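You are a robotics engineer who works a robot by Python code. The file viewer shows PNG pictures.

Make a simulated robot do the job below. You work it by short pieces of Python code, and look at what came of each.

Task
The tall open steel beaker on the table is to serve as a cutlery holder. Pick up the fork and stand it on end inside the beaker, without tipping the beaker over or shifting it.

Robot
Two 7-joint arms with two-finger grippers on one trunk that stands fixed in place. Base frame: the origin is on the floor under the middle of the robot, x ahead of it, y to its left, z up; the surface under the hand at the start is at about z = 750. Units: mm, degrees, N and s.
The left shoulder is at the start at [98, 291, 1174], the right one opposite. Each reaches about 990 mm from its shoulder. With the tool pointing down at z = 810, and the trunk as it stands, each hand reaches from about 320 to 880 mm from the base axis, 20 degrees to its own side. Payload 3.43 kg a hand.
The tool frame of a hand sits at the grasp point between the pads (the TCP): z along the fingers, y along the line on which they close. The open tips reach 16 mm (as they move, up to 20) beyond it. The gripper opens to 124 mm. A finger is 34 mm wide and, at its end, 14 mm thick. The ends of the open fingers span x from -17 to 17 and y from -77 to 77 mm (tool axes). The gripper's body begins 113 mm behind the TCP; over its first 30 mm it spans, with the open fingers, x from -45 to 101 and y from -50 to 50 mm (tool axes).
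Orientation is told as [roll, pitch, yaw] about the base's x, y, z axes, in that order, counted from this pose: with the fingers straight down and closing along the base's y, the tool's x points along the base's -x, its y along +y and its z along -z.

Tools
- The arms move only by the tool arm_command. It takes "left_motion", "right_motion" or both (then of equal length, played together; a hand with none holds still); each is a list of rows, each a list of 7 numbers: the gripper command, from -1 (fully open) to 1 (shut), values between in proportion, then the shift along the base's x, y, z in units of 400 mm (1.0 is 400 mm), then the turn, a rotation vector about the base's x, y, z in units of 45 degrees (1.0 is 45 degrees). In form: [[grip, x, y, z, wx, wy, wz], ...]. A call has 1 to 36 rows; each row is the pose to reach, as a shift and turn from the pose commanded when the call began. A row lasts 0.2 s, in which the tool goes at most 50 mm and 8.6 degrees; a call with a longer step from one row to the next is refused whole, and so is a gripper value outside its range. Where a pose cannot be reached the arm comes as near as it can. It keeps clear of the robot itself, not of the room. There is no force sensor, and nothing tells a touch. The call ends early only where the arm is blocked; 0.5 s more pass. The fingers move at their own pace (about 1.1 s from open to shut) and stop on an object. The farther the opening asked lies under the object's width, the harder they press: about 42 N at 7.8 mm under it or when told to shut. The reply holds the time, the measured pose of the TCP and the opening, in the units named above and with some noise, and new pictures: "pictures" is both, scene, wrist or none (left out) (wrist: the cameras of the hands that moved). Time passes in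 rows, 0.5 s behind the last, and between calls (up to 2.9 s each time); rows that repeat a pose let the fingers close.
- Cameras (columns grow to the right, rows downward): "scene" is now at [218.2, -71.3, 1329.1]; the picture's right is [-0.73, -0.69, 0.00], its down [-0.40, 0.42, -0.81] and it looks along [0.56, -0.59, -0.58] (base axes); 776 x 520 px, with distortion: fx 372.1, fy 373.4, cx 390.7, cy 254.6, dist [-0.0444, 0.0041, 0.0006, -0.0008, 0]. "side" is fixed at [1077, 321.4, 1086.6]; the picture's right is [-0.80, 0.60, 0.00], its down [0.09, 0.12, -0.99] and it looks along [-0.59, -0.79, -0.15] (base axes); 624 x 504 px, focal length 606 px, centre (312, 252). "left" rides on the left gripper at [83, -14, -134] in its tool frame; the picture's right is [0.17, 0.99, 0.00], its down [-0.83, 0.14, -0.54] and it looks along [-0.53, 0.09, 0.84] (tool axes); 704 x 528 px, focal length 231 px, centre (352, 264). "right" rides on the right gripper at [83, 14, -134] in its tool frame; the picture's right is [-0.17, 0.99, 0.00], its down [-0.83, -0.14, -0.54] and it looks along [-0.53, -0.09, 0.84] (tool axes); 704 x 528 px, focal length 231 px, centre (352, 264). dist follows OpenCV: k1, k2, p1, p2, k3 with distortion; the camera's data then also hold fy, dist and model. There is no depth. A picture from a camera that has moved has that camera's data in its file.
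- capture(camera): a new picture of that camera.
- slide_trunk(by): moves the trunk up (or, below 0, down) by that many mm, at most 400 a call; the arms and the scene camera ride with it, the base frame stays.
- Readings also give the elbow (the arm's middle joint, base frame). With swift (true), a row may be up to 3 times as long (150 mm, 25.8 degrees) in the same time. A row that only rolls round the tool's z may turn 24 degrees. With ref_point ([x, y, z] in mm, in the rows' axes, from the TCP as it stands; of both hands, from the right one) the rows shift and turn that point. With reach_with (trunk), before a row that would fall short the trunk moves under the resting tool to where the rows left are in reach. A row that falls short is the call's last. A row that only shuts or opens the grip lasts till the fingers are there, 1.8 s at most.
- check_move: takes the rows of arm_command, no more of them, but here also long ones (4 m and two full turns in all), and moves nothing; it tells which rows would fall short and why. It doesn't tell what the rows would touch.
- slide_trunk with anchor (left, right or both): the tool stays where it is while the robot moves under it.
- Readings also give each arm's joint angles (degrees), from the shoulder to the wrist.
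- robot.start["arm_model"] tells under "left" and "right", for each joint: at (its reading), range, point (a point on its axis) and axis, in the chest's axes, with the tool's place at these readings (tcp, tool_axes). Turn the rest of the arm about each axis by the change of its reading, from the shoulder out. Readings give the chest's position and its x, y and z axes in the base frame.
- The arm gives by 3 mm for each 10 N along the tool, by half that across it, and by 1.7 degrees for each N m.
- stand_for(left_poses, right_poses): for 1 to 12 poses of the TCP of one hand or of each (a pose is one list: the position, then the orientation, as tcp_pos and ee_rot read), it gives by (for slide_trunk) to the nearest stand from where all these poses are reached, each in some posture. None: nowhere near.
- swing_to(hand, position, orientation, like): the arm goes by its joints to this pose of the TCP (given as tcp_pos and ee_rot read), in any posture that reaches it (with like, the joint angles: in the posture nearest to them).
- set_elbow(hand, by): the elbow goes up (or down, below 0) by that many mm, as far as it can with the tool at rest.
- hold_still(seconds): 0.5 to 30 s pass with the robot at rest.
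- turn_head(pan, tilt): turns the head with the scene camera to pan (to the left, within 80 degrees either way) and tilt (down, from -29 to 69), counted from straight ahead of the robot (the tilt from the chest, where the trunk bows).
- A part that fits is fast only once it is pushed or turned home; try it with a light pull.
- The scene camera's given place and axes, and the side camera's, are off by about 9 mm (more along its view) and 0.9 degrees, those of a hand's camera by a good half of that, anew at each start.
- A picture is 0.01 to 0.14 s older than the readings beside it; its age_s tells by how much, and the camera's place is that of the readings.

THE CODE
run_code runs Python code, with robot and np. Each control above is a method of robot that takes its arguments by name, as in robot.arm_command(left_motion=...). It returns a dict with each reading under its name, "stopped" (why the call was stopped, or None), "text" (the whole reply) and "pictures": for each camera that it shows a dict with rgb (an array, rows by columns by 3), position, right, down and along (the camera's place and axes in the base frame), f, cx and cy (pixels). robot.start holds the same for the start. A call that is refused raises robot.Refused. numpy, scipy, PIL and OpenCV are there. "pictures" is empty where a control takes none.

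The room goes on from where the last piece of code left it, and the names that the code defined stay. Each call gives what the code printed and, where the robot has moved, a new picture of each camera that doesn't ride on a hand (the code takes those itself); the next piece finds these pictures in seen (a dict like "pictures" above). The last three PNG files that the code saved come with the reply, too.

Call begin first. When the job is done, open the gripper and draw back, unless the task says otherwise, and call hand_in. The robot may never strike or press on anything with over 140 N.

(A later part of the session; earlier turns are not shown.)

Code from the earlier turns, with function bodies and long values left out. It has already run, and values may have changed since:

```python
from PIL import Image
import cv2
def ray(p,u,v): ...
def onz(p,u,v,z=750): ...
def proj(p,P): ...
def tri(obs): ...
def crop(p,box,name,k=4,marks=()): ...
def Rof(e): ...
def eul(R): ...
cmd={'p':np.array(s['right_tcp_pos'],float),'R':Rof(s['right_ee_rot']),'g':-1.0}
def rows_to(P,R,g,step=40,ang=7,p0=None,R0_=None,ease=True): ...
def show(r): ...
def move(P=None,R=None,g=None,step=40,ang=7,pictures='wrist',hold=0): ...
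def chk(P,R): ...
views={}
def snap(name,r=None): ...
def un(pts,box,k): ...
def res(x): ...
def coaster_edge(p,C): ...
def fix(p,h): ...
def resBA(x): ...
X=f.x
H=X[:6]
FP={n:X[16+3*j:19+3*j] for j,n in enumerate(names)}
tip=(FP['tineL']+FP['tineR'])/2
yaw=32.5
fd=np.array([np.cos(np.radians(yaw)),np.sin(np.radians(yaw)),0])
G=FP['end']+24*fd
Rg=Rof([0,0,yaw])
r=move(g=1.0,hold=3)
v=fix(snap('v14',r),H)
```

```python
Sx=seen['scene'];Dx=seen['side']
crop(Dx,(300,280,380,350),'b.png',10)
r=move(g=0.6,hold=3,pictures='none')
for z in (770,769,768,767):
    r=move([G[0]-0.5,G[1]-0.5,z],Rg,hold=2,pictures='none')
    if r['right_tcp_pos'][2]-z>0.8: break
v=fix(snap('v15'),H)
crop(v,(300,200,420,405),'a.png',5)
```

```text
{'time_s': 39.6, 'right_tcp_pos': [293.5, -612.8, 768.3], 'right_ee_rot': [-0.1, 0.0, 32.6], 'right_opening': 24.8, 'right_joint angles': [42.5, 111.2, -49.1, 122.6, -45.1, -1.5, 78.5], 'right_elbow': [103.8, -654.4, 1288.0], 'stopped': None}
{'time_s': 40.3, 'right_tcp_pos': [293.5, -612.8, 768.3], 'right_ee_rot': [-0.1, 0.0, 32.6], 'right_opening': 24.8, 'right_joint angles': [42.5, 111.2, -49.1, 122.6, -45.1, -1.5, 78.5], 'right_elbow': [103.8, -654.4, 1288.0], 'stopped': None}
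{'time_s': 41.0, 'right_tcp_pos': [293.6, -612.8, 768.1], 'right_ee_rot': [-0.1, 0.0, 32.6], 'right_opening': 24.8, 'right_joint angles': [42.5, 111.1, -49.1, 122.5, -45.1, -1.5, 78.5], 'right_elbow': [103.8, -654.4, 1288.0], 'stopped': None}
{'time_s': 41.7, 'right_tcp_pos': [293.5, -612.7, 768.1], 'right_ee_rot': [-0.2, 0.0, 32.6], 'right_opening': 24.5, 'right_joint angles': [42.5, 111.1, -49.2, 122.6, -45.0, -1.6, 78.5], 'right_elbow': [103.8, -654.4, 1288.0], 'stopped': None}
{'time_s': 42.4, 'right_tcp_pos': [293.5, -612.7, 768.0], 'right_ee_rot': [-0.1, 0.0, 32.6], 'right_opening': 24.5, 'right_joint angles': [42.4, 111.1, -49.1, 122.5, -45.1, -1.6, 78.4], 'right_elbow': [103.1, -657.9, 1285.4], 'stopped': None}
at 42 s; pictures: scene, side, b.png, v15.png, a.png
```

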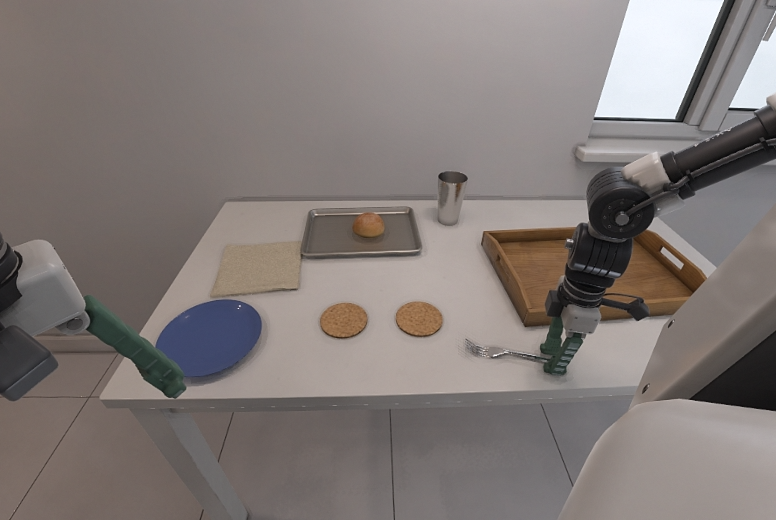

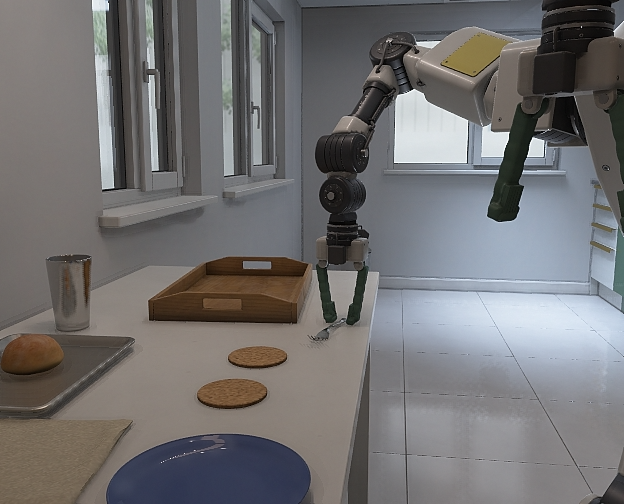

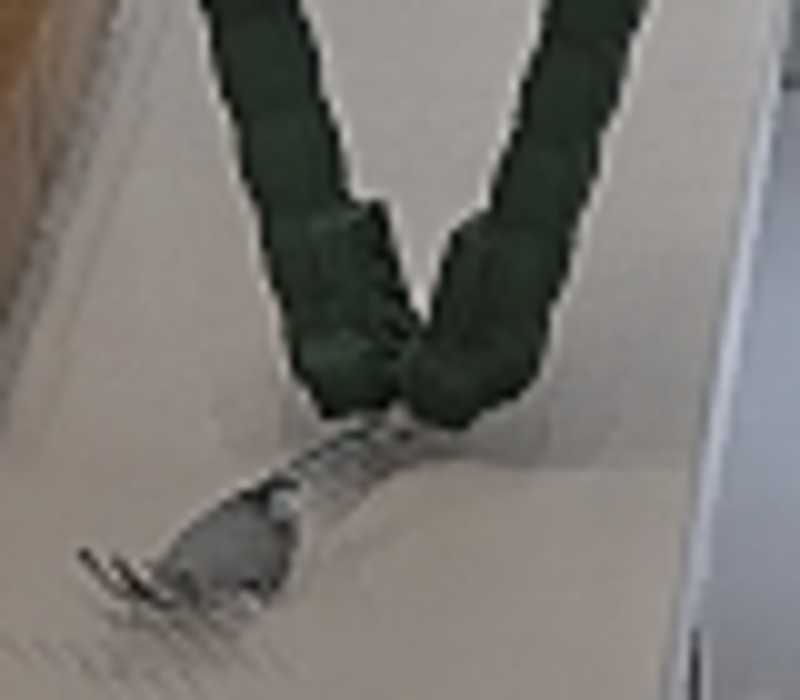

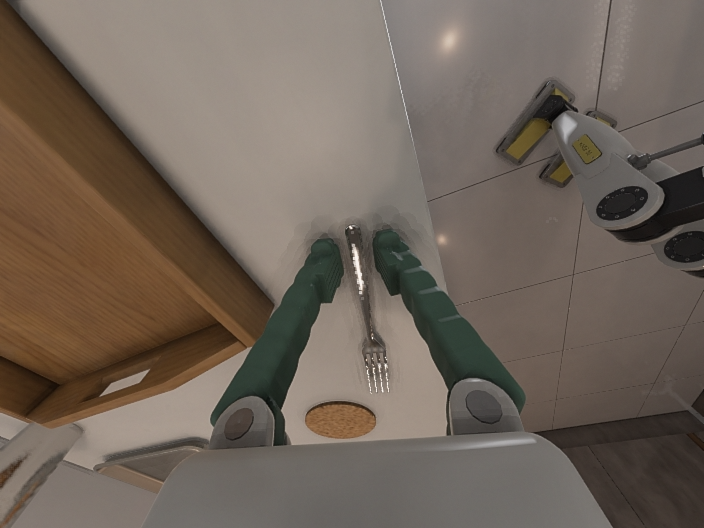

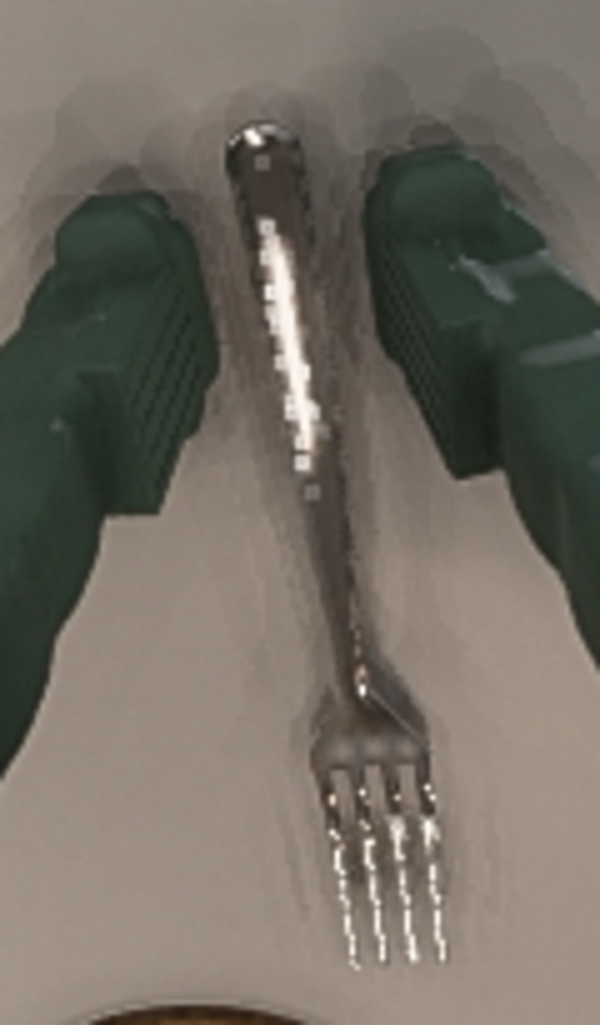

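```python
r=move([G[0],G[1],830],Rg,step=20,pictures='none')
mid=FP['end']+90*fd
nrm=np.array([-fd[1],fd[0],0])
P=mid+150*nrm; print(P)
r=move([P[0],P[1],830],Rof([0,0,yaw-90]),g=-1,pictures='none')
r=move([P[0],P[1],790],Rof([0,0,yaw-90]),hold=3); v=fix(snap('v16',r),H)
print(proj(v,FP['end']),proj(v,tip))
```

```text
{'time_s': 43.7, 'right_tcp_pos': [292.0, -612.3, 828.6], 'right_ee_rot': [-0.2, 0.0, 32.6], 'right_opening': 24.8, 'right_joint angles': [45.9, 119.2, -47.4, 126.4, -46.5, 5.1, 80.6], 'right_elbow': [85.7, -636.3, 1338.8], 'stopped': None}
[ 267.7  -449.41  753.32]
{'time_s': 46.5, 'right_tcp_pos': [277.3, -500.4, 830.5], 'right_ee_rot': [0.2, 0.2, -29.1], 'right_opening': 123.9, 'right_joint angles': [27.9, 123.0, -32.0, 143.7, -40.4, -6.2, 161.8], 'right_elbow': [146.3, -624.9, 1366.2], 'stopped': None}
!!! time_s: 46.5
left_tcp_pos: [513.4, -9.0, 1037.0]
left_ee_rot: [0.0, 0.1, 0.0]
left_opening: 124.2
left_joint angles: [166.2, -0.9, -112.4, 95.8, -62.3, 39.2, -171.9]
left_elbow: [393.7, 252.7, 1420.2]
right_tcp_pos: [277.3, -500.4, 830.5]
right_ee_rot: [0.2, 0.2, -29.1]
right_opening: 123.9
right_joint angles: [27.9, 123.0, -32.0, 143.7, -40.4, -6.2, 161.8]
right_elbow: [146.3, -624.9, 1366.2]
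right hand out of reach, approached as far as the arm can: row 10 (row 10: joint 4 at its end (1 is at the shoulder); short by 14.0 mm and 7.0 degrees)
right joints allow a turn about the tool's z of: [10.0, -330.0]
trunk travel left (down, up): [-325.0, 266.0]
chest position: [80.6, -0.5, 1186.0]
chest axes: [[0.8246, -0.0001, -0.5658], [-0.0001, 1.0, -0.0002], [0.5658, 0.0002, 0.8246]]
head pan, tilt: [-46.6, 35.6]
{'time_s': 47.5, 'right_tcp_pos': [277.3, -499.4, 828.1], 'right_ee_rot': [0.1, 0.2, -30.4], 'right_opening': 123.9, 'right_joint angles': [17.6, 132.4, -32.9, 143.8, -25.9, -7.1, 162.8], 'right_elbow': [195.4, -588.5, 1401.5], 'stopped': None}
!!! time_s: 47.5
left_tcp_pos: [513.1, -9.3, 1037.3]
left_ee_rot: [0.0, 0.1, 0.0]
left_opening: 124.2
left_joint angles: [166.3, -0.9, -112.3, 95.8, -62.4, 39.3, -171.9]
left_elbow: [393.7, 252.7, 1420.2]
right_tcp_pos: [277.3, -499.4, 828.1]
right_ee_rot: [0.1, 0.2, -30.4]
right_opening: 123.9
right_joint angles: [17.6, 132.4, -32.9, 143.8, -25.9, -7.1, 162.8]
right_elbow: [195.4, -588.5, 1401.5]
right hand out of reach, approached as far as the arm can: row 1 (row 1: joint 4 at its end (1 is at the shoulder); short by 11.0 mm and 5.0 degrees)
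right joints allow a turn about the tool's z of: [10.0, -330.0]
trunk travel left (down, up): [-325.0, 266.0]
chest position: [81.7, 0.9, 1185.7]
chest axes: [[0.8242, 0.0, -0.5663], [0.0, 1.0, 0.0], [0.5663, 0.0, 0.8242]]
head pan, tilt: [-46.6, 35.6]
[267.92 285.97] [420.06 332.85]
at 47 s; pictures: scene, side, v16.png
```

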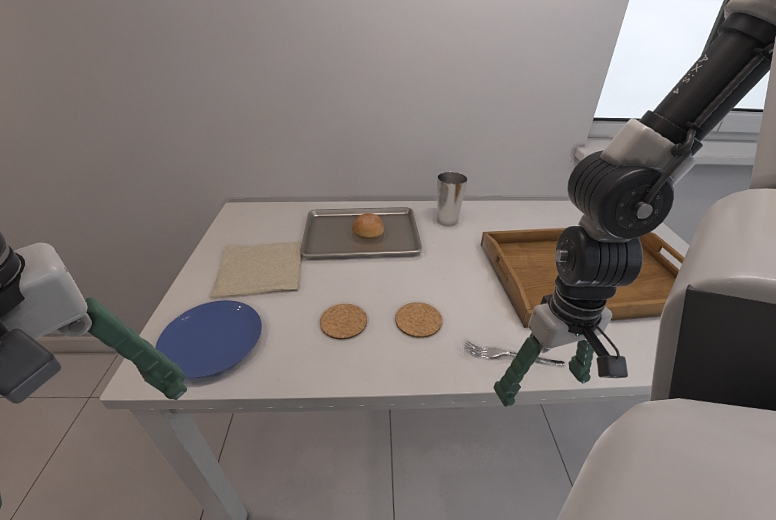

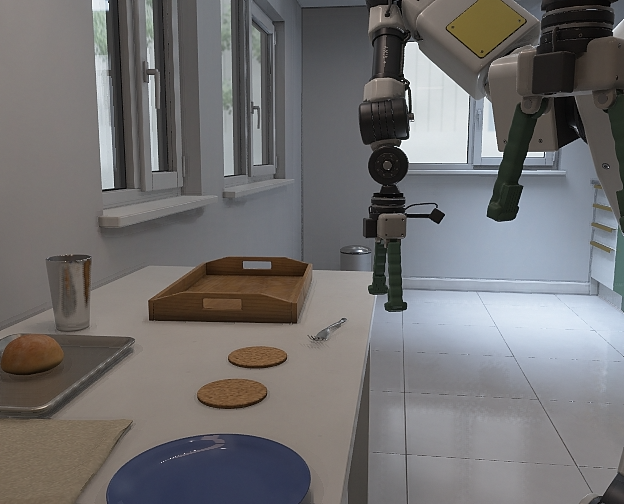

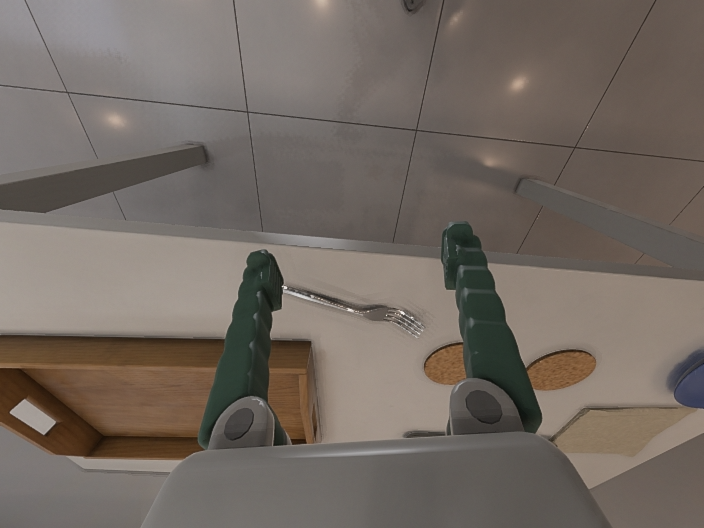

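```python
def rect(p,O,e1,e2,r1,r2,k=5,grid=10):
    a=np.arange(r1[0],r1[1],1/k); b=np.arange(r2[1],r2[0],-1/k)
    A,B=np.meshgrid(a,b)
    Q=O+A[...,None]*e1+B[...,None]*e2-np.array(p['position'])
    x=Q@p['right']/(Q@p['along']); y=Q@p['down']/(Q@p['along'])
    if p.get('dist') is not None:
        k1,k2,p1,p2,k3=p['dist'];r2_=x*x+y*y;f_=1+k1*r2_+k2*r2_**2
        x,y=x*f_+2*p1*x*y+p2*(r2_+2*x*x), y*f_+p1*(r2_+2*y*y)+2*p2*x*y
    im=cv2.remap(p['rgb'],(p['cx']+p['f']*x).astype(np.float32),(p['cy']+p.get('fy',p['f'])*y).astype(np.float32),cv2.INTER_CUBIC)
    for s_ in range(int(np.ceil(r1[0]/grid))*grid,int(r1[1]),grid):
        for z_ in range(int(np.ceil(r2[0]/grid))*grid,int(r2[1]),grid):
            cv2.circle(im,(int((s_-r1[0])*k),int((r2[1]-z_)*k)),3 if (s_%50==0 and z_==0) else 1,(255,0,0) if z_==0 else (0,255,0),-1)
    return im
O=FP['end'].copy();O[2]=750
up=np.array([0,0,1.])
ims=[rect(fix(views[k],H),O,fd,up,(-10,205),(-20,35)) for k in ('v16','v10')]
ims.append(rect(fix(views['v9'],H),O+[0,0,5],fd,nrm,(-10,205),(-20,20)))
Image.fromarray(np.vstack(ims)).save('a.png')
```

```text
at 47 s; pictures: a.png
```

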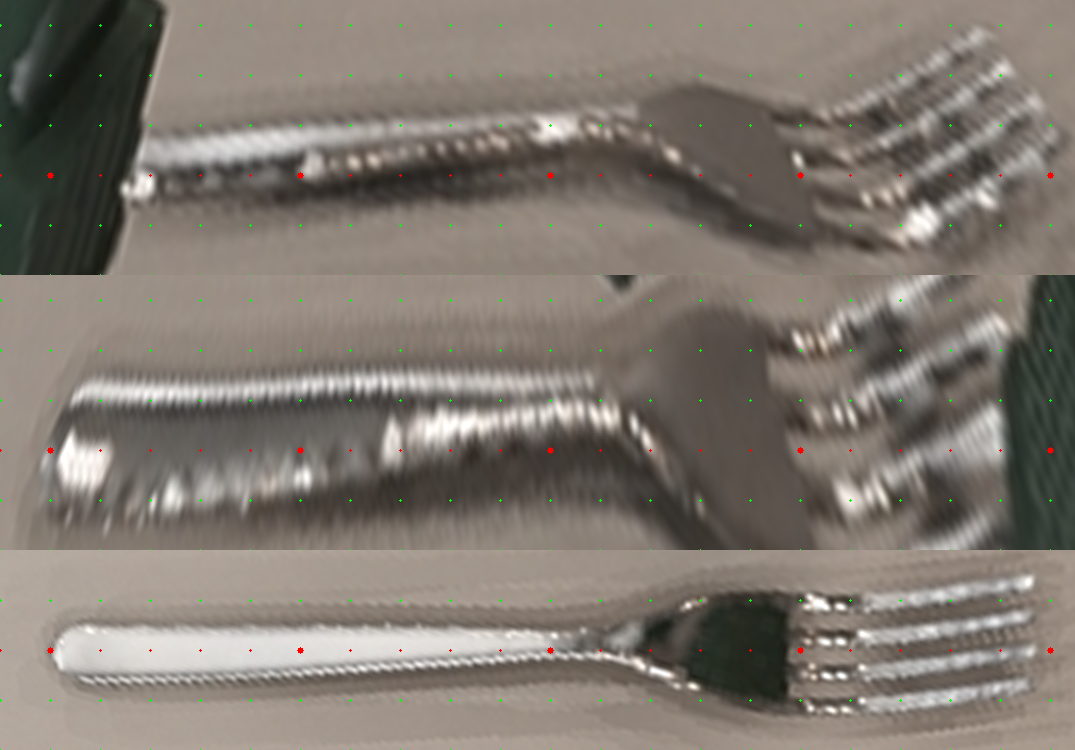

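```python
def edge_pts(k,guess,n=12):
    p=views[k]; a=cv2.GaussianBlur(p['rgb'].astype(float).mean(2),(0,0),0.8)
    out=[]
    (u0,v0),(u1,v1)=guess
    dn=np.array([-(v1-v0),u1-u0],float);dn/=np.linalg.norm(dn)
    from scipy.ndimage import map_coordinates
    for t in np.linspace(0.05,0.95,n):
        c=np.array([u0+(u1-u0)*t,v0+(v1-v0)*t]); ss=np.arange(-5,5,.25)
        val=map_coordinates(a,[c[1]+ss*dn[1],c[0]+ss*dn[0]],order=1)
        i=np.argmax(np.abs(np.gradient(val))); out.append(onz(fix(p,H),*(c+ss[i]*dn),750)[:2])
    return np.array(out)
E=np.vstack([edge_pts('v13',((381,0),(427,200))),edge_pts('v11',((367,0),(417,193))),edge_pts('v9',((430,232),(700,106))),edge_pts('v9',((85,395),(270,305))),edge_pts('v6',((397,0),(443,210)))])
c=E.mean(0); et=np.linalg.svd(E-c)[2][0]; et*=np.sign(et[0]); en=np.array([et[1],-et[0]]); e0=c@en
print(np.degrees(np.arctan2(et[1],et[0])),e0,np.round((E-c)@en,1))
tn=lambda p:(round(float(np.array(p[:2])@et),1),round(float(np.array(p[:2])@en-e0),1))
trayc=tri([(fix(views['v6'],H),267,147),(fix(views['v8'],H),271,217),(fix(views['v11'],H),277,259),(fix(views['v10'],H),260,260)])
print('tray',trayc,tn(trayc[0]),'coaster',tn(X[6:8]),'fork',tn(FP['end']),tn(tip))
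G1=FP['end']+92*fd
chk([G1[0],G1[1],830],Rg)
```

```text
44.93265386922805 581.3988459405382 [-0.3 -0.5 -0.2 -0.2 -0.4  0.3 -0.4 -0.6 -0.7 -0.4 -0.5 -0.6 -0.8 -0.6
 -0.6 -0.5 -0.7 -0.6 -0.6 -0.7 -0.8 -0.6 -0.5 -0.8  0.7  0.5  0.5  0.3
  0.6  0.4  0.4  0.5  0.5  0.8  0.6  1.1 -0.8 -0.7 -0.   0.1 -0.3  0.3
 -0.1  0.   0.1  0.2  0.3  0.4  0.6  0.7  0.6  0.5  0.3  0.2  0.7  0.5
  0.6  0.4  0.3  0.1]
tray (array([ 375.61, -658.13,  748.66]), [1.2, 0.8, 1.0, 0.2]) (-198.9, 149.8) coaster (20.5, 177.8) fork (-248.1, 52.9) (-59.4, 94.6)
every row is in reach
at 47 s; pictures: scene, side
```

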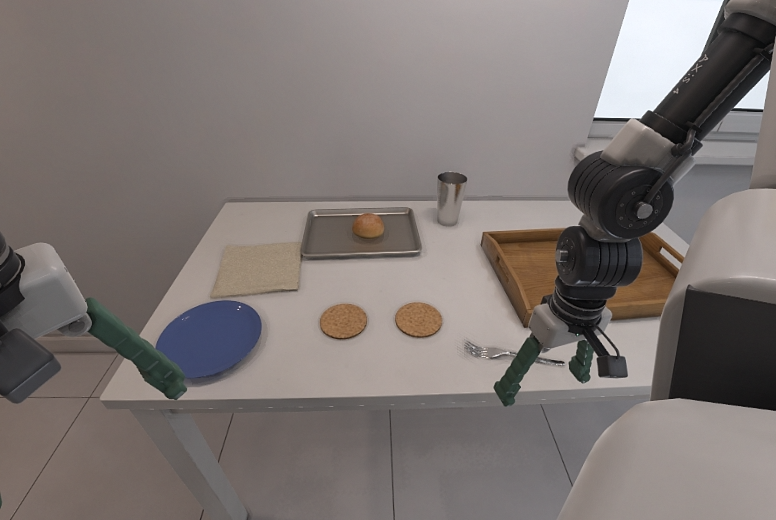

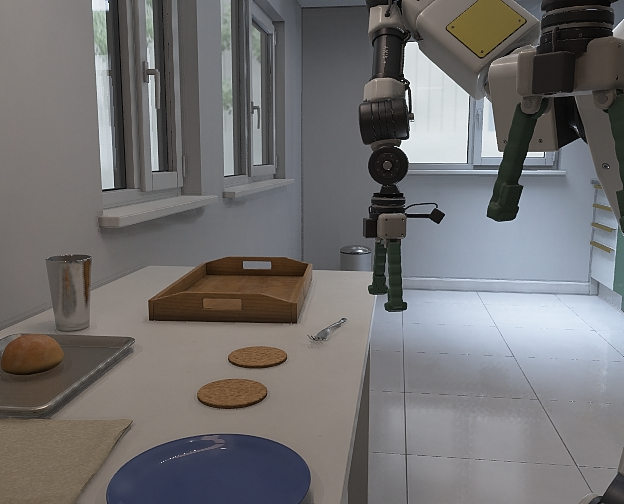

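```python
r=move([G1[0],G1[1],825],Rg,g=0.55,hold=1,pictures='none')
r=move([G1[0]-0.5,G1[1]-0.5,782],Rg,step=15,hold=3); v=fix(snap('v17',r),H)
crop(v,(300,110,420,350),'a.png',4,[proj(v,FP[n]) for n in FP]+[proj(v,G1+[0,0,7])])
```

```text
{'time_s': 49.7, 'right_tcp_pos': [350.6, -574.1, 823.8], 'right_ee_rot': [0.1, -0.1, 32.7], 'right_opening': 27.7, 'right_joint angles': [12.4, 132.6, -29.4, 125.8, -24.4, 7.1, 94.4], 'right_elbow': [218.8, -585.8, 1396.0], 'stopped': None}
{'time_s': 51.0, 'right_tcp_pos': [348.1, -573.6, 781.2], 'right_ee_rot': [0.0, 0.0, 32.5], 'right_opening': 27.7, 'right_joint angles': [5.6, 127.7, -25.8, 123.6, -24.4, 2.2, 93.6], 'right_elbow': [232.3, -602.7, 1353.5], 'stopped': None}
at 51 s; pictures: scene, side, v17.png, a.png
```

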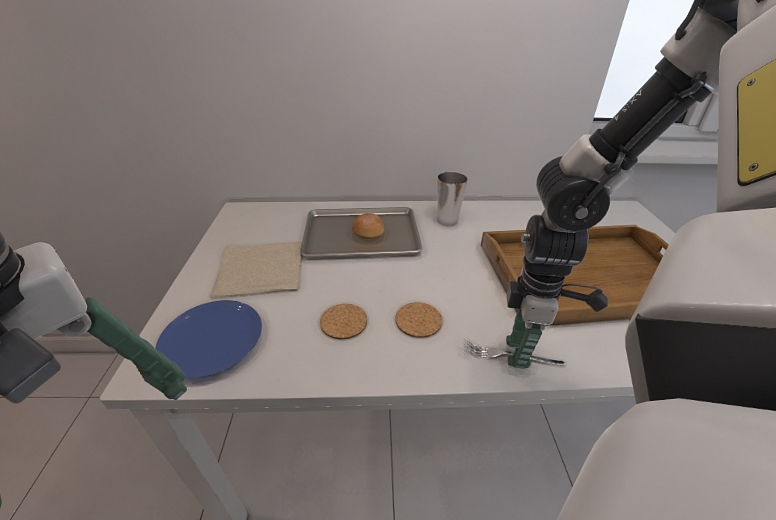

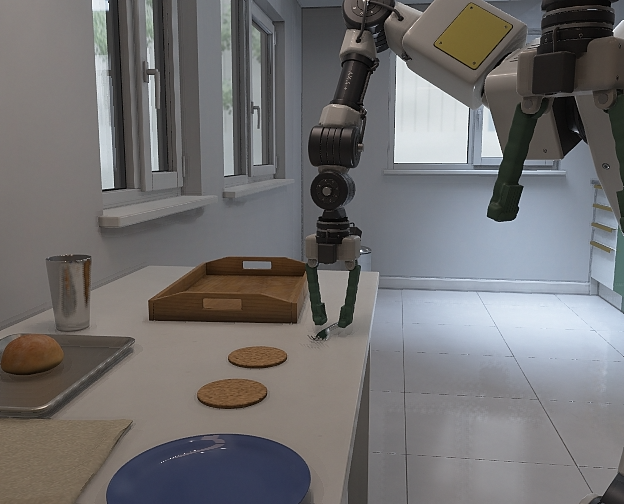

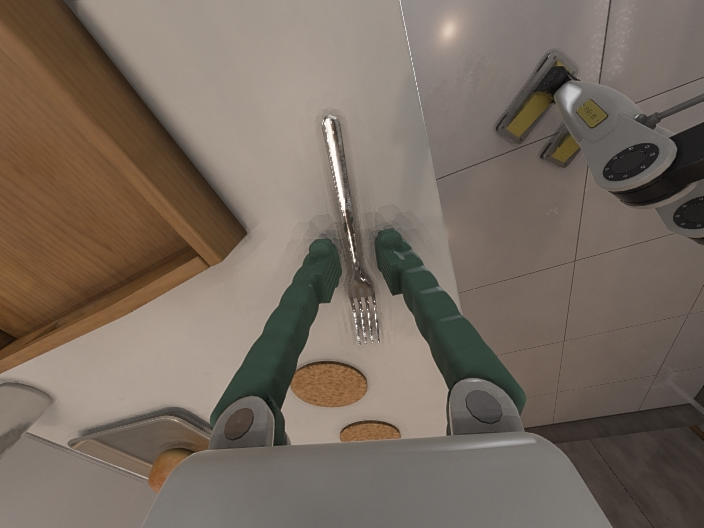

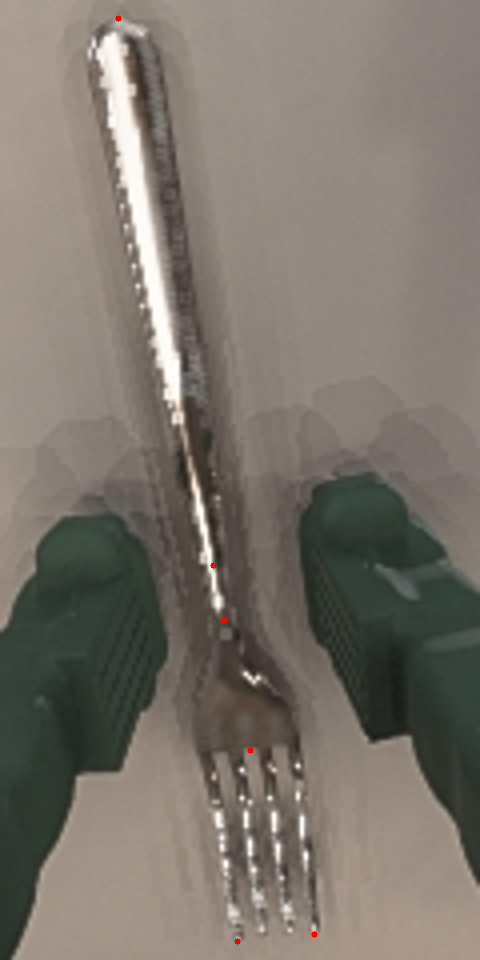

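```python
def settle(target,r,n=2,tol=0.7,axes=(1,1,1)):
    for i in range(n):
        e=(np.array(target)-np.array(r['right_tcp_pos']))*np.array(axes)
        if np.linalg.norm(e)<tol: break
        r=move(cmd['p']+np.clip(e,-4,4),hold=2,pictures='none')
    return r
r=move(cmd['p']+[1.5,-1.3,-7],hold=2,pictures='none')
r=settle([G1[0],G1[1],773],r,1)
r=move(cmd['p']+[0,0,-5.5],hold=2,pictures='none')
r=move(g=0.78,hold=2,pictures='none')
r=move(g=1.0,hold=3); v=fix(snap('v18',r),H)
crop(v,(300,100,420,370),'a.png',4)
```

```text
{'time_s': 52.0, 'right_tcp_pos': [351.6, -575.0, 773.9], 'right_ee_rot': [0.0, 0.0, 32.5], 'right_opening': 27.7, 'right_joint angles': [3.7, 127.3, -25.1, 122.7, -23.7, 1.8, 93.5], 'right_elbow': [238.0, -603.7, 1348.8], 'stopped': None}
{'time_s': 52.7, 'right_tcp_pos': [350.2, -574.3, 772.7], 'right_ee_rot': [0.0, 0.0, 32.5], 'right_opening': 27.7, 'right_joint angles': [3.7, 127.1, -25.3, 122.8, -23.6, 1.6, 93.4], 'right_elbow': [238.8, -605.8, 1349.8], 'stopped': None}
{'time_s': 53.4, 'right_tcp_pos': [347.8, -573.7, 768.8], 'right_ee_rot': [-0.1, 0.1, 32.5], 'right_opening': 27.7, 'right_joint angles': [2.8, 126.7, -24.6, 122.4, -23.7, 1.3, 93.3], 'right_elbow': [239.8, -605.8, 1346.3], 'stopped': None}
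{'time_s': 54.6, 'right_tcp_pos': [348.7, -574.5, 768.0], 'right_ee_rot': [0.0, -0.1, 32.5], 'right_opening': 13.1, 'right_joint angles': [2.8, 126.5, -24.6, 122.3, -23.6, 1.2, 93.2], 'right_elbow': [237.3, -606.9, 1342.2], 'stopped': None}
{'time_s': 60.4, 'right_tcp_pos': [348.7, -574.5, 767.7], 'right_ee_rot': [-0.1, 0.0, 32.5], 'right_opening': 8.2, 'right_joint angles': [2.7, 126.5, -24.6, 122.4, -23.7, 1.1, 93.2], 'right_elbow': [238.5, -608.6, 1341.0], 'stopped': None}
at 60 s; pictures: scene, side, v18.png, a.png
```

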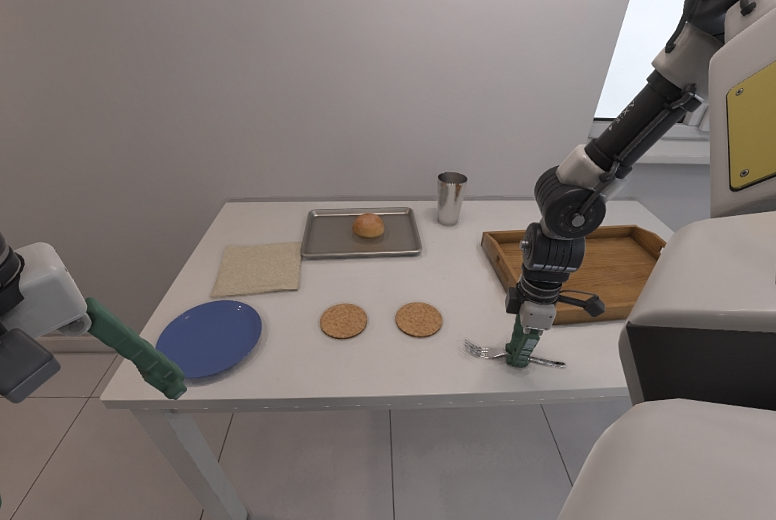

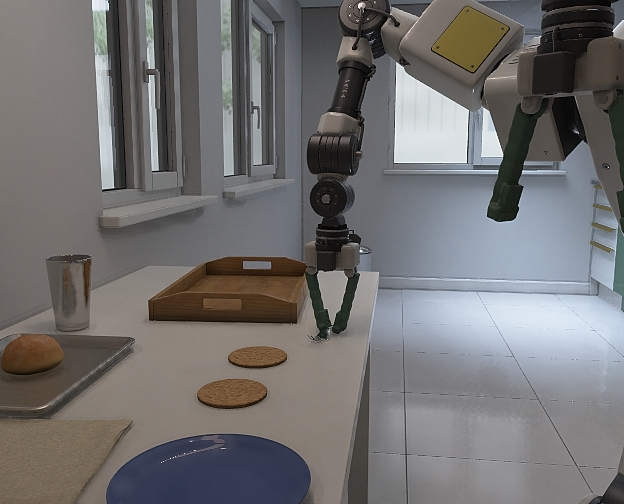

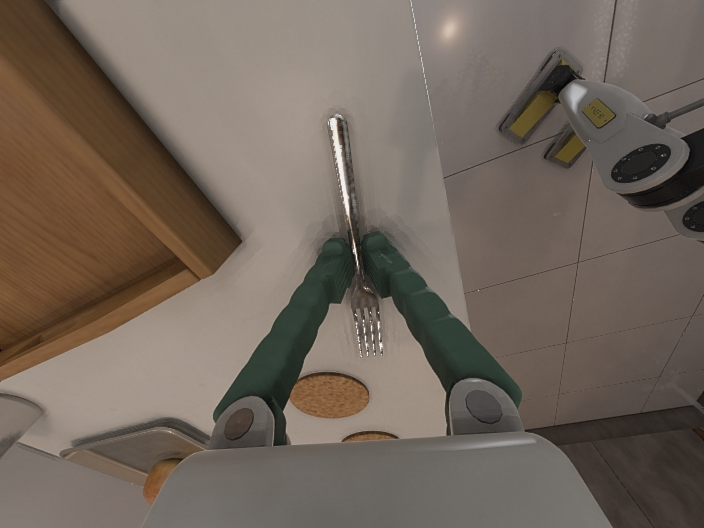

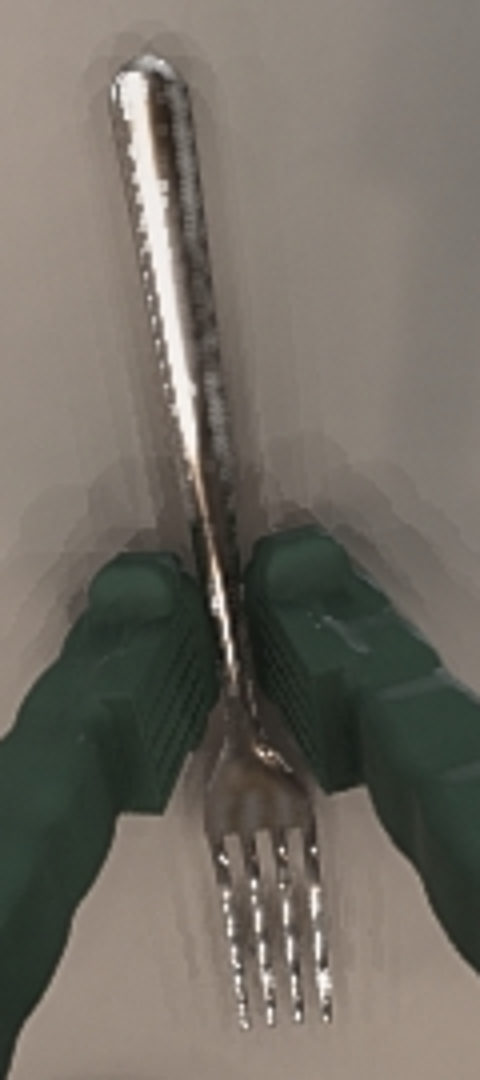

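```python
print(cmd['p'])
r=move(cmd['p']+[0,0,16],step=6,hold=2); v=fix(snap('v19',r),H)
crop(v,(300,100,420,370),'a.png',4)
```

```text
[ 349.35 -576.5   768.6 ]
{'time_s': 61.5, 'right_tcp_pos': [349.9, -573.7, 784.1], 'right_ee_rot': [0.0, -0.1, 32.5], 'right_opening': 8.2, 'right_joint angles': [5.8, 128.0, -26.2, 123.5, -24.1, 2.6, 93.6], 'right_elbow': [231.4, -603.5, 1356.4], 'stopped': None}
at 62 s; pictures: scene, side, v19.png, a.png
```

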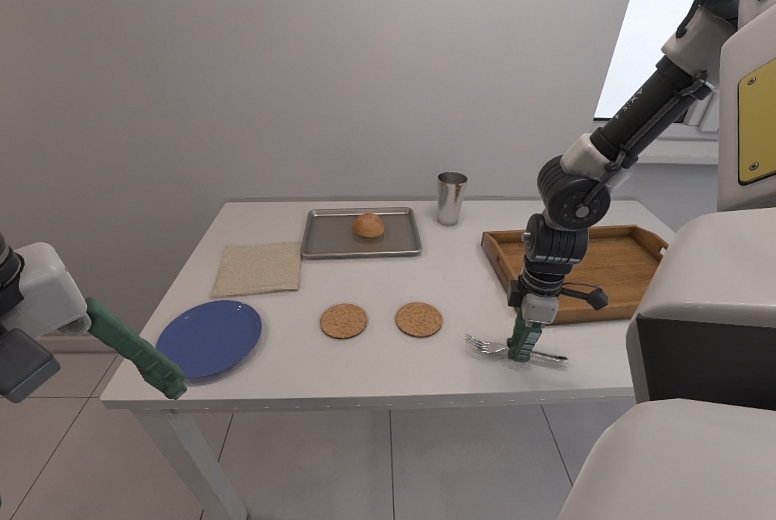

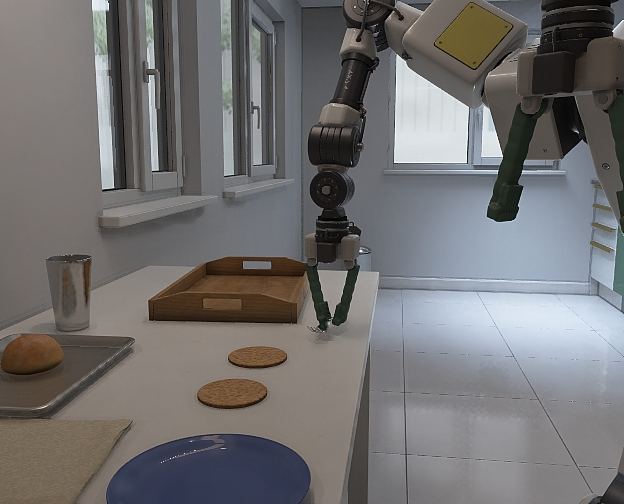

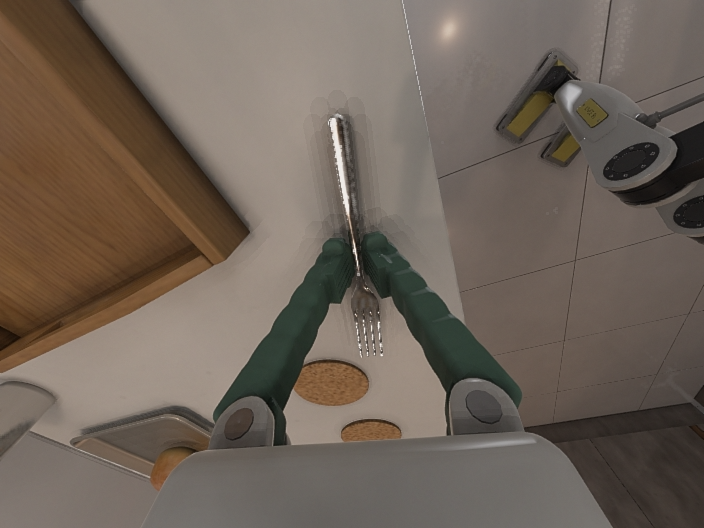

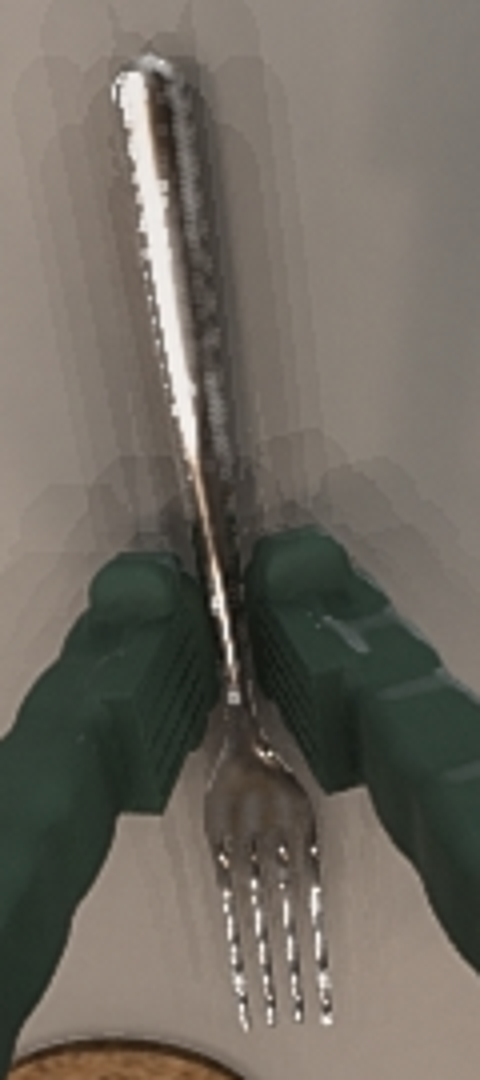

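```python
yaw2=-20; fd2=np.array([np.cos(np.radians(yaw2)),np.sin(np.radians(yaw2)),0]); R2=Rof([0,0,yaw2])
p0=np.r_[-165*et+e0*en,750]; Pp=p0+41*fd2; print(p0,Pp,tn(Pp))
chk([Pp[0],Pp[1],784],R2)
G2=p0-33*fd2
chk([G2[0],G2[1],800],R2)
r=move([Pp[0],Pp[1],784],R2,step=10,ang=4,hold=2); v=fix(snap('v20',r),H)
```

```text
[ 293.82 -528.13  750.  ] [ 332.35 -542.15  750.  ] (-147.6, 37.1)
every row is in reach
every row is in reach
{'time_s': 64.8, 'right_tcp_pos': [333.1, -541.2, 782.1], 'right_ee_rot': [-0.2, -0.1, -19.7], 'right_opening': 8.2, 'right_joint angles': [7.9, 125.0, -23.5, 129.7, -29.8, -3.2, 148.8], 'right_elbow': [220.1, -614.3, 1346.3], 'stopped': None}
at 65 s; pictures: scene, side, v20.png
```

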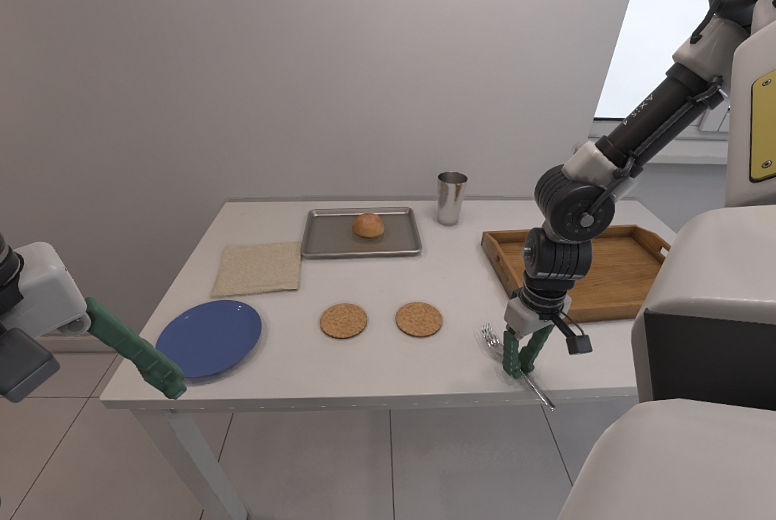

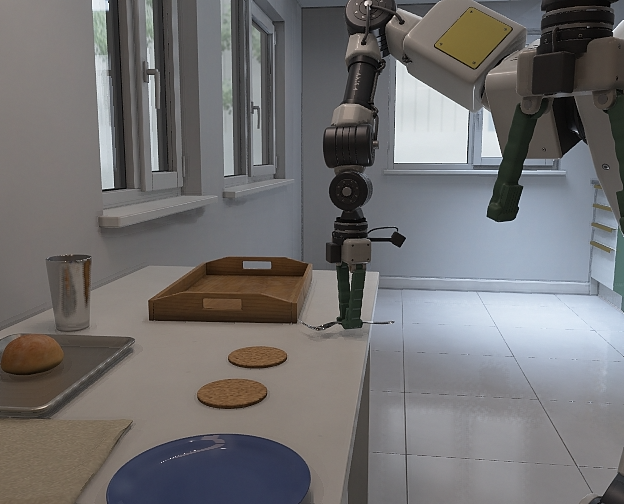

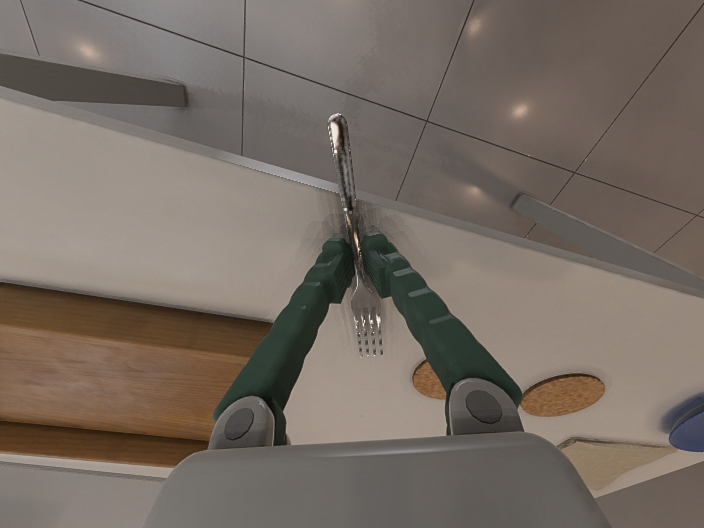

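```python
r=move(cmd['p']+[0,0,-10],step=5,hold=2,pictures='none')
r=move(cmd['p']+[0,0,768.0-r['right_tcp_pos'][2]],step=2.5,hold=2,pictures='none')
r=move(g=0.76,hold=4,pictures='none')
r=move(g=0.55,hold=4); v=fix(snap('v21',r),H)
crop(v,(300,100,420,370),'a.png',4)
```

```text
{'time_s': 65.7, 'right_tcp_pos': [332.7, -540.3, 773.4], 'right_ee_rot': [-0.2, 0.0, -19.7], 'right_opening': 8.2, 'right_joint angles': [6.1, 123.9, -22.4, 129.0, -29.9, -4.1, 148.5], 'right_elbow': [220.7, -618.0, 1334.5], 'stopped': None}
{'time_s': 66.8, 'right_tcp_pos': [332.3, -541.3, 766.9], 'right_ee_rot': [-0.2, -0.1, -19.7], 'right_opening': 8.2, 'right_joint angles': [5.1, 123.2, -21.9, 128.6, -29.8, -4.7, 148.1], 'right_elbow': [222.8, -622.0, 1334.5], 'stopped': None}
{'time_s': 68.2, 'right_tcp_pos': [332.2, -540.9, 767.5], 'right_ee_rot': [-0.1, -0.1, -19.7], 'right_opening': 14.4, 'right_joint angles': [5.3, 123.2, -22.0, 128.6, -29.8, -4.6, 148.1], 'right_elbow': [222.8, -622.0, 1334.5], 'stopped': None}
{'time_s': 69.8, 'right_tcp_pos': [330.7, -541.3, 768.4], 'right_ee_rot': [-0.1, -0.1, -19.7], 'right_opening': 26.7, 'right_joint angles': [5.6, 123.3, -22.3, 128.6, -29.8, -4.5, 148.0], 'right_elbow': [219.3, -616.2, 1332.5], 'stopped': None}
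at 70 s; pictures: scene, side, v21.png, a.png
```

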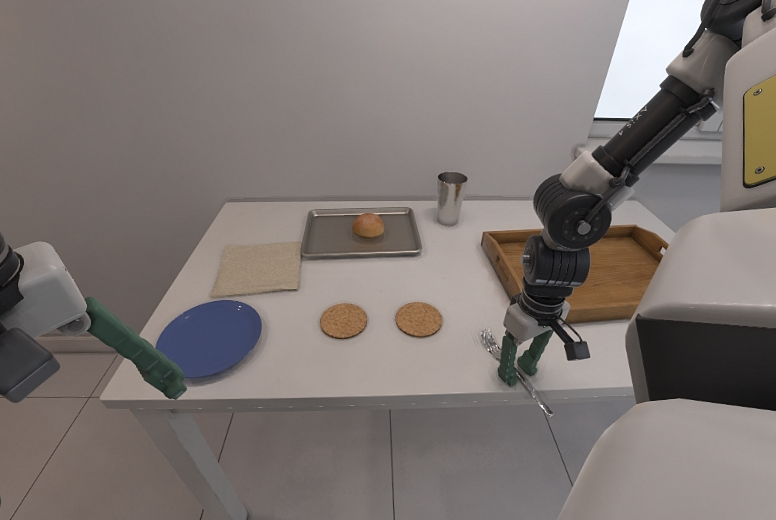

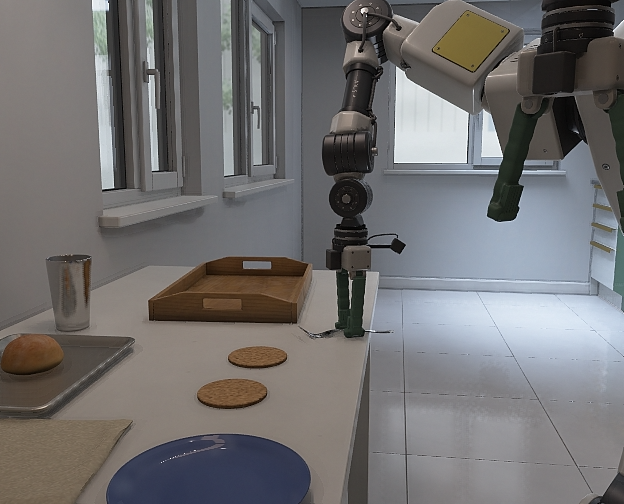

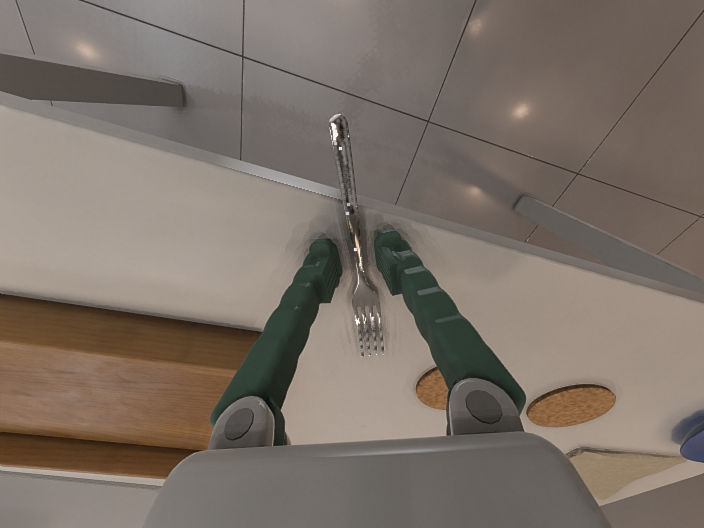

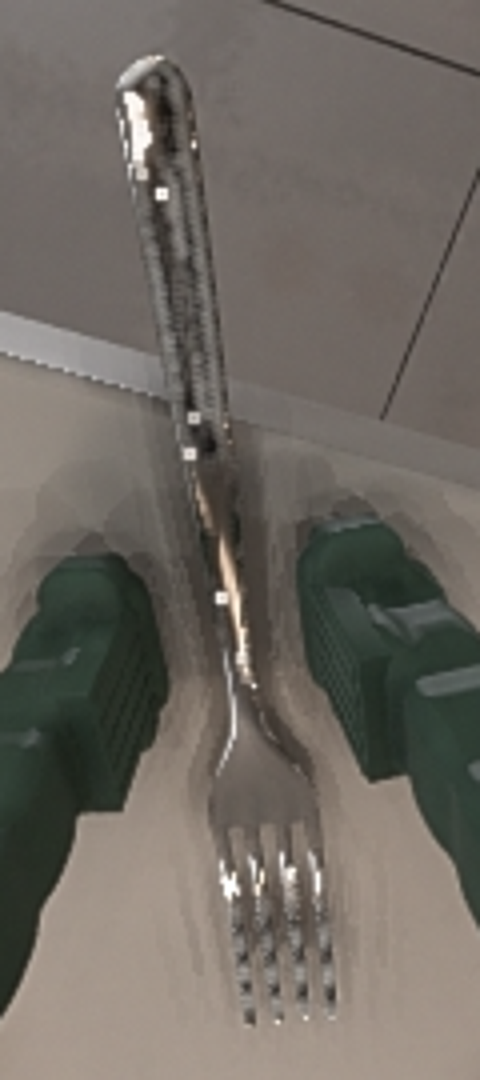

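```python
r=move(cmd['p']+[0,0,22],step=8,hold=1,pictures='none')
r=move([G2[0],G2[1],789],R2,step=15,hold=3); v=fix(snap('v22',r),H)
crop(v,(320,200,410,400),'a.png',5)
crop(seen['side'],(285,305,405,350),'b.png',8)
```

```text
{'time_s': 70.8, 'right_tcp_pos': [331.5, -541.7, 789.3], 'right_ee_rot': [-0.1, -0.1, -19.7], 'right_opening': 27.6, 'right_joint angles': [9.9, 125.4, -24.4, 130.2, -30.3, -2.4, 148.7], 'right_elbow': [211.5, -608.7, 1353.7], 'stopped': None}
{'time_s': 72.4, 'right_tcp_pos': [263.5, -515.7, 786.8], 'right_ee_rot': [-0.1, -0.1, -19.7], 'right_opening': 27.6, 'right_joint angles': [16.3, 124.8, -36.6, 140.5, -26.8, -12.1, 146.4], 'right_elbow': [183.1, -616.6, 1357.0], 'stopped': None}
at 72 s; pictures: scene, side, v22.png, a.png, b.png
```

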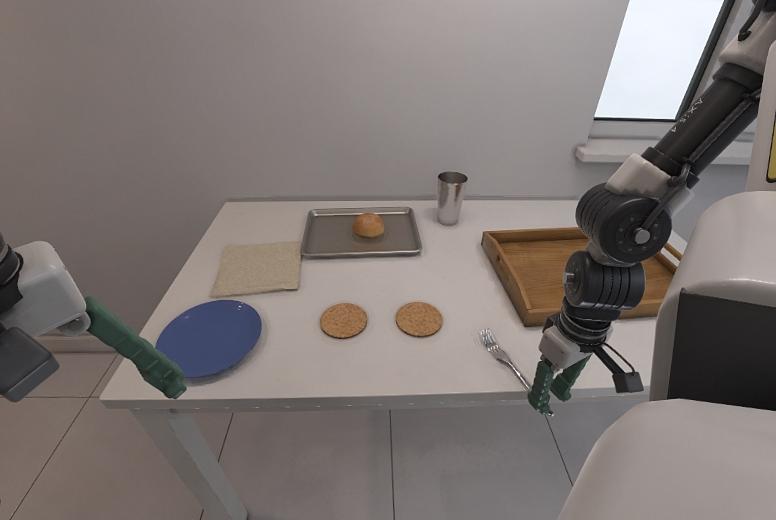

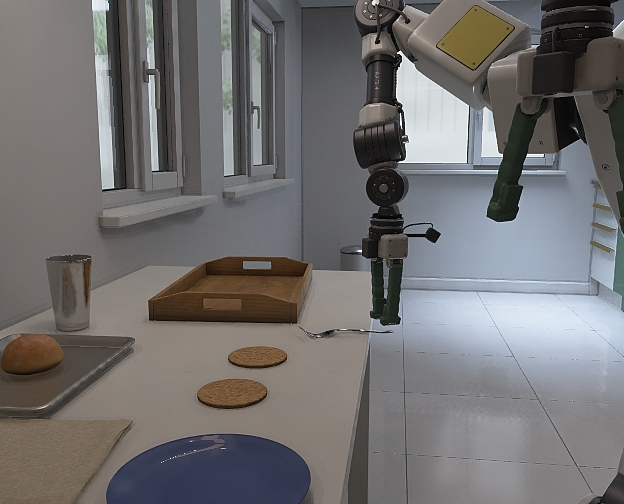

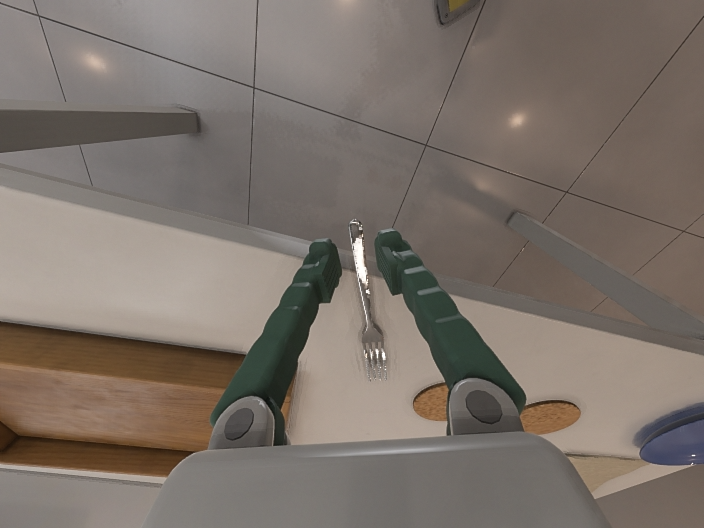

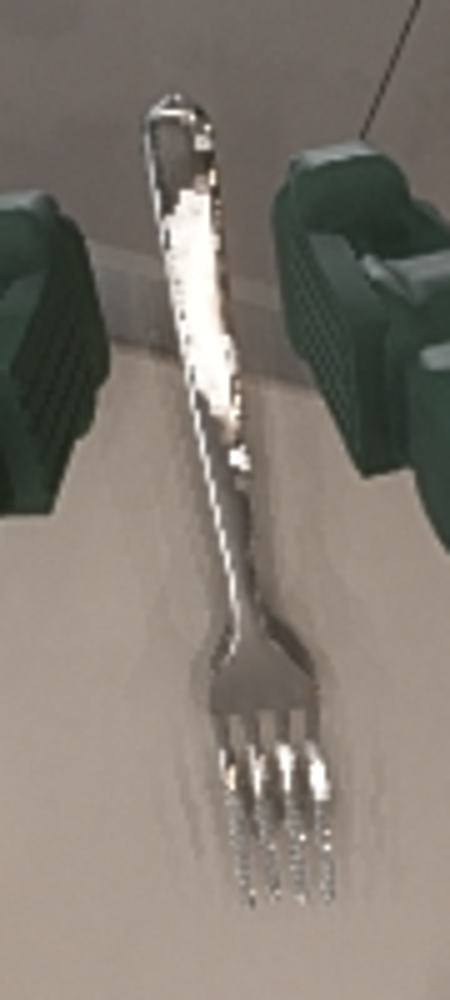

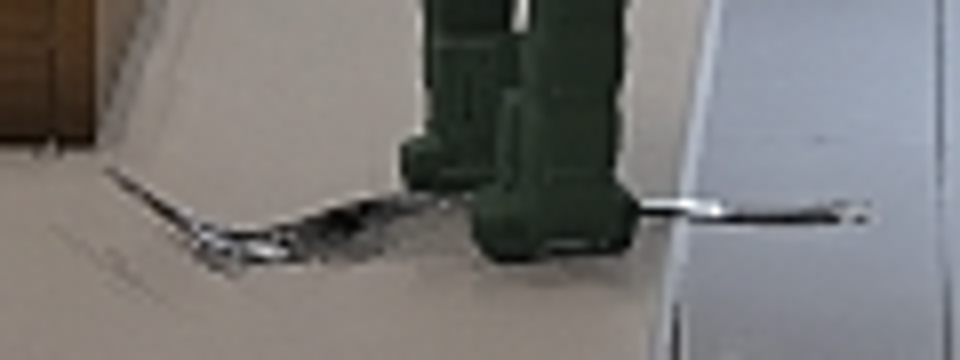

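```python
v21=fix(views['v21'],H);v22=fix(views['v22'],H)
end2=tri([(v21,*un([(154,54)],(300,100),4)[0]),(v22,*un([(172,94)],(320,200),5)[0])]);print(end2,tn(end2[0]))
tl=tri([(v21,*un([(250,1026)],(300,100),4)[0]),(v22,*un([(252,908)],(320,200),5)[0])])
tr=tri([(v21,*un([(334,1018)],(300,100),4)[0]),(v22,*un([(332,898)],(320,200),5)[0])]);print(tl,tr)
root2=onz(v22,*un([(266,710)],(320,200),5)[0],752);print(root2)
d=root2-end2[0];yaw3=np.degrees(np.arctan2(d[1],d[0]));print(yaw3,np.linalg.norm(d))
fd3=np.array([np.cos(np.radians(yaw3)),np.sin(np.radians(yaw3)),0]);n3=np.array([-fd3[1],fd3[0],0])
G3=end2[0]+17*fd3;print(G3)
for a in (-17,17):
    for b in (-30,30): print(a,b,tn(G3+a*fd3+b*n3))
```

```text
(array([ 245.64, -508.54,  744.35]), [0.1, 0.1]) (-185.3, -47.9)
(array([ 427.7 , -587.42,  767.9 ]), [0.9, 0.9]) (array([ 443.99, -572.32,  760.76]), [0.3, 0.3])
[ 382.89 -559.48  752.  ]
-20.36408421195554 146.60616287359738
[ 261.57 -514.45  744.35]
-17 -30 (-212.5, -35.4)
-17 30 (-158.0, -60.4)
17 -30 (-198.3, -4.5)
17 30 (-143.8, -29.6)
at 72 s; pictures: none, as the robot has not moved
```

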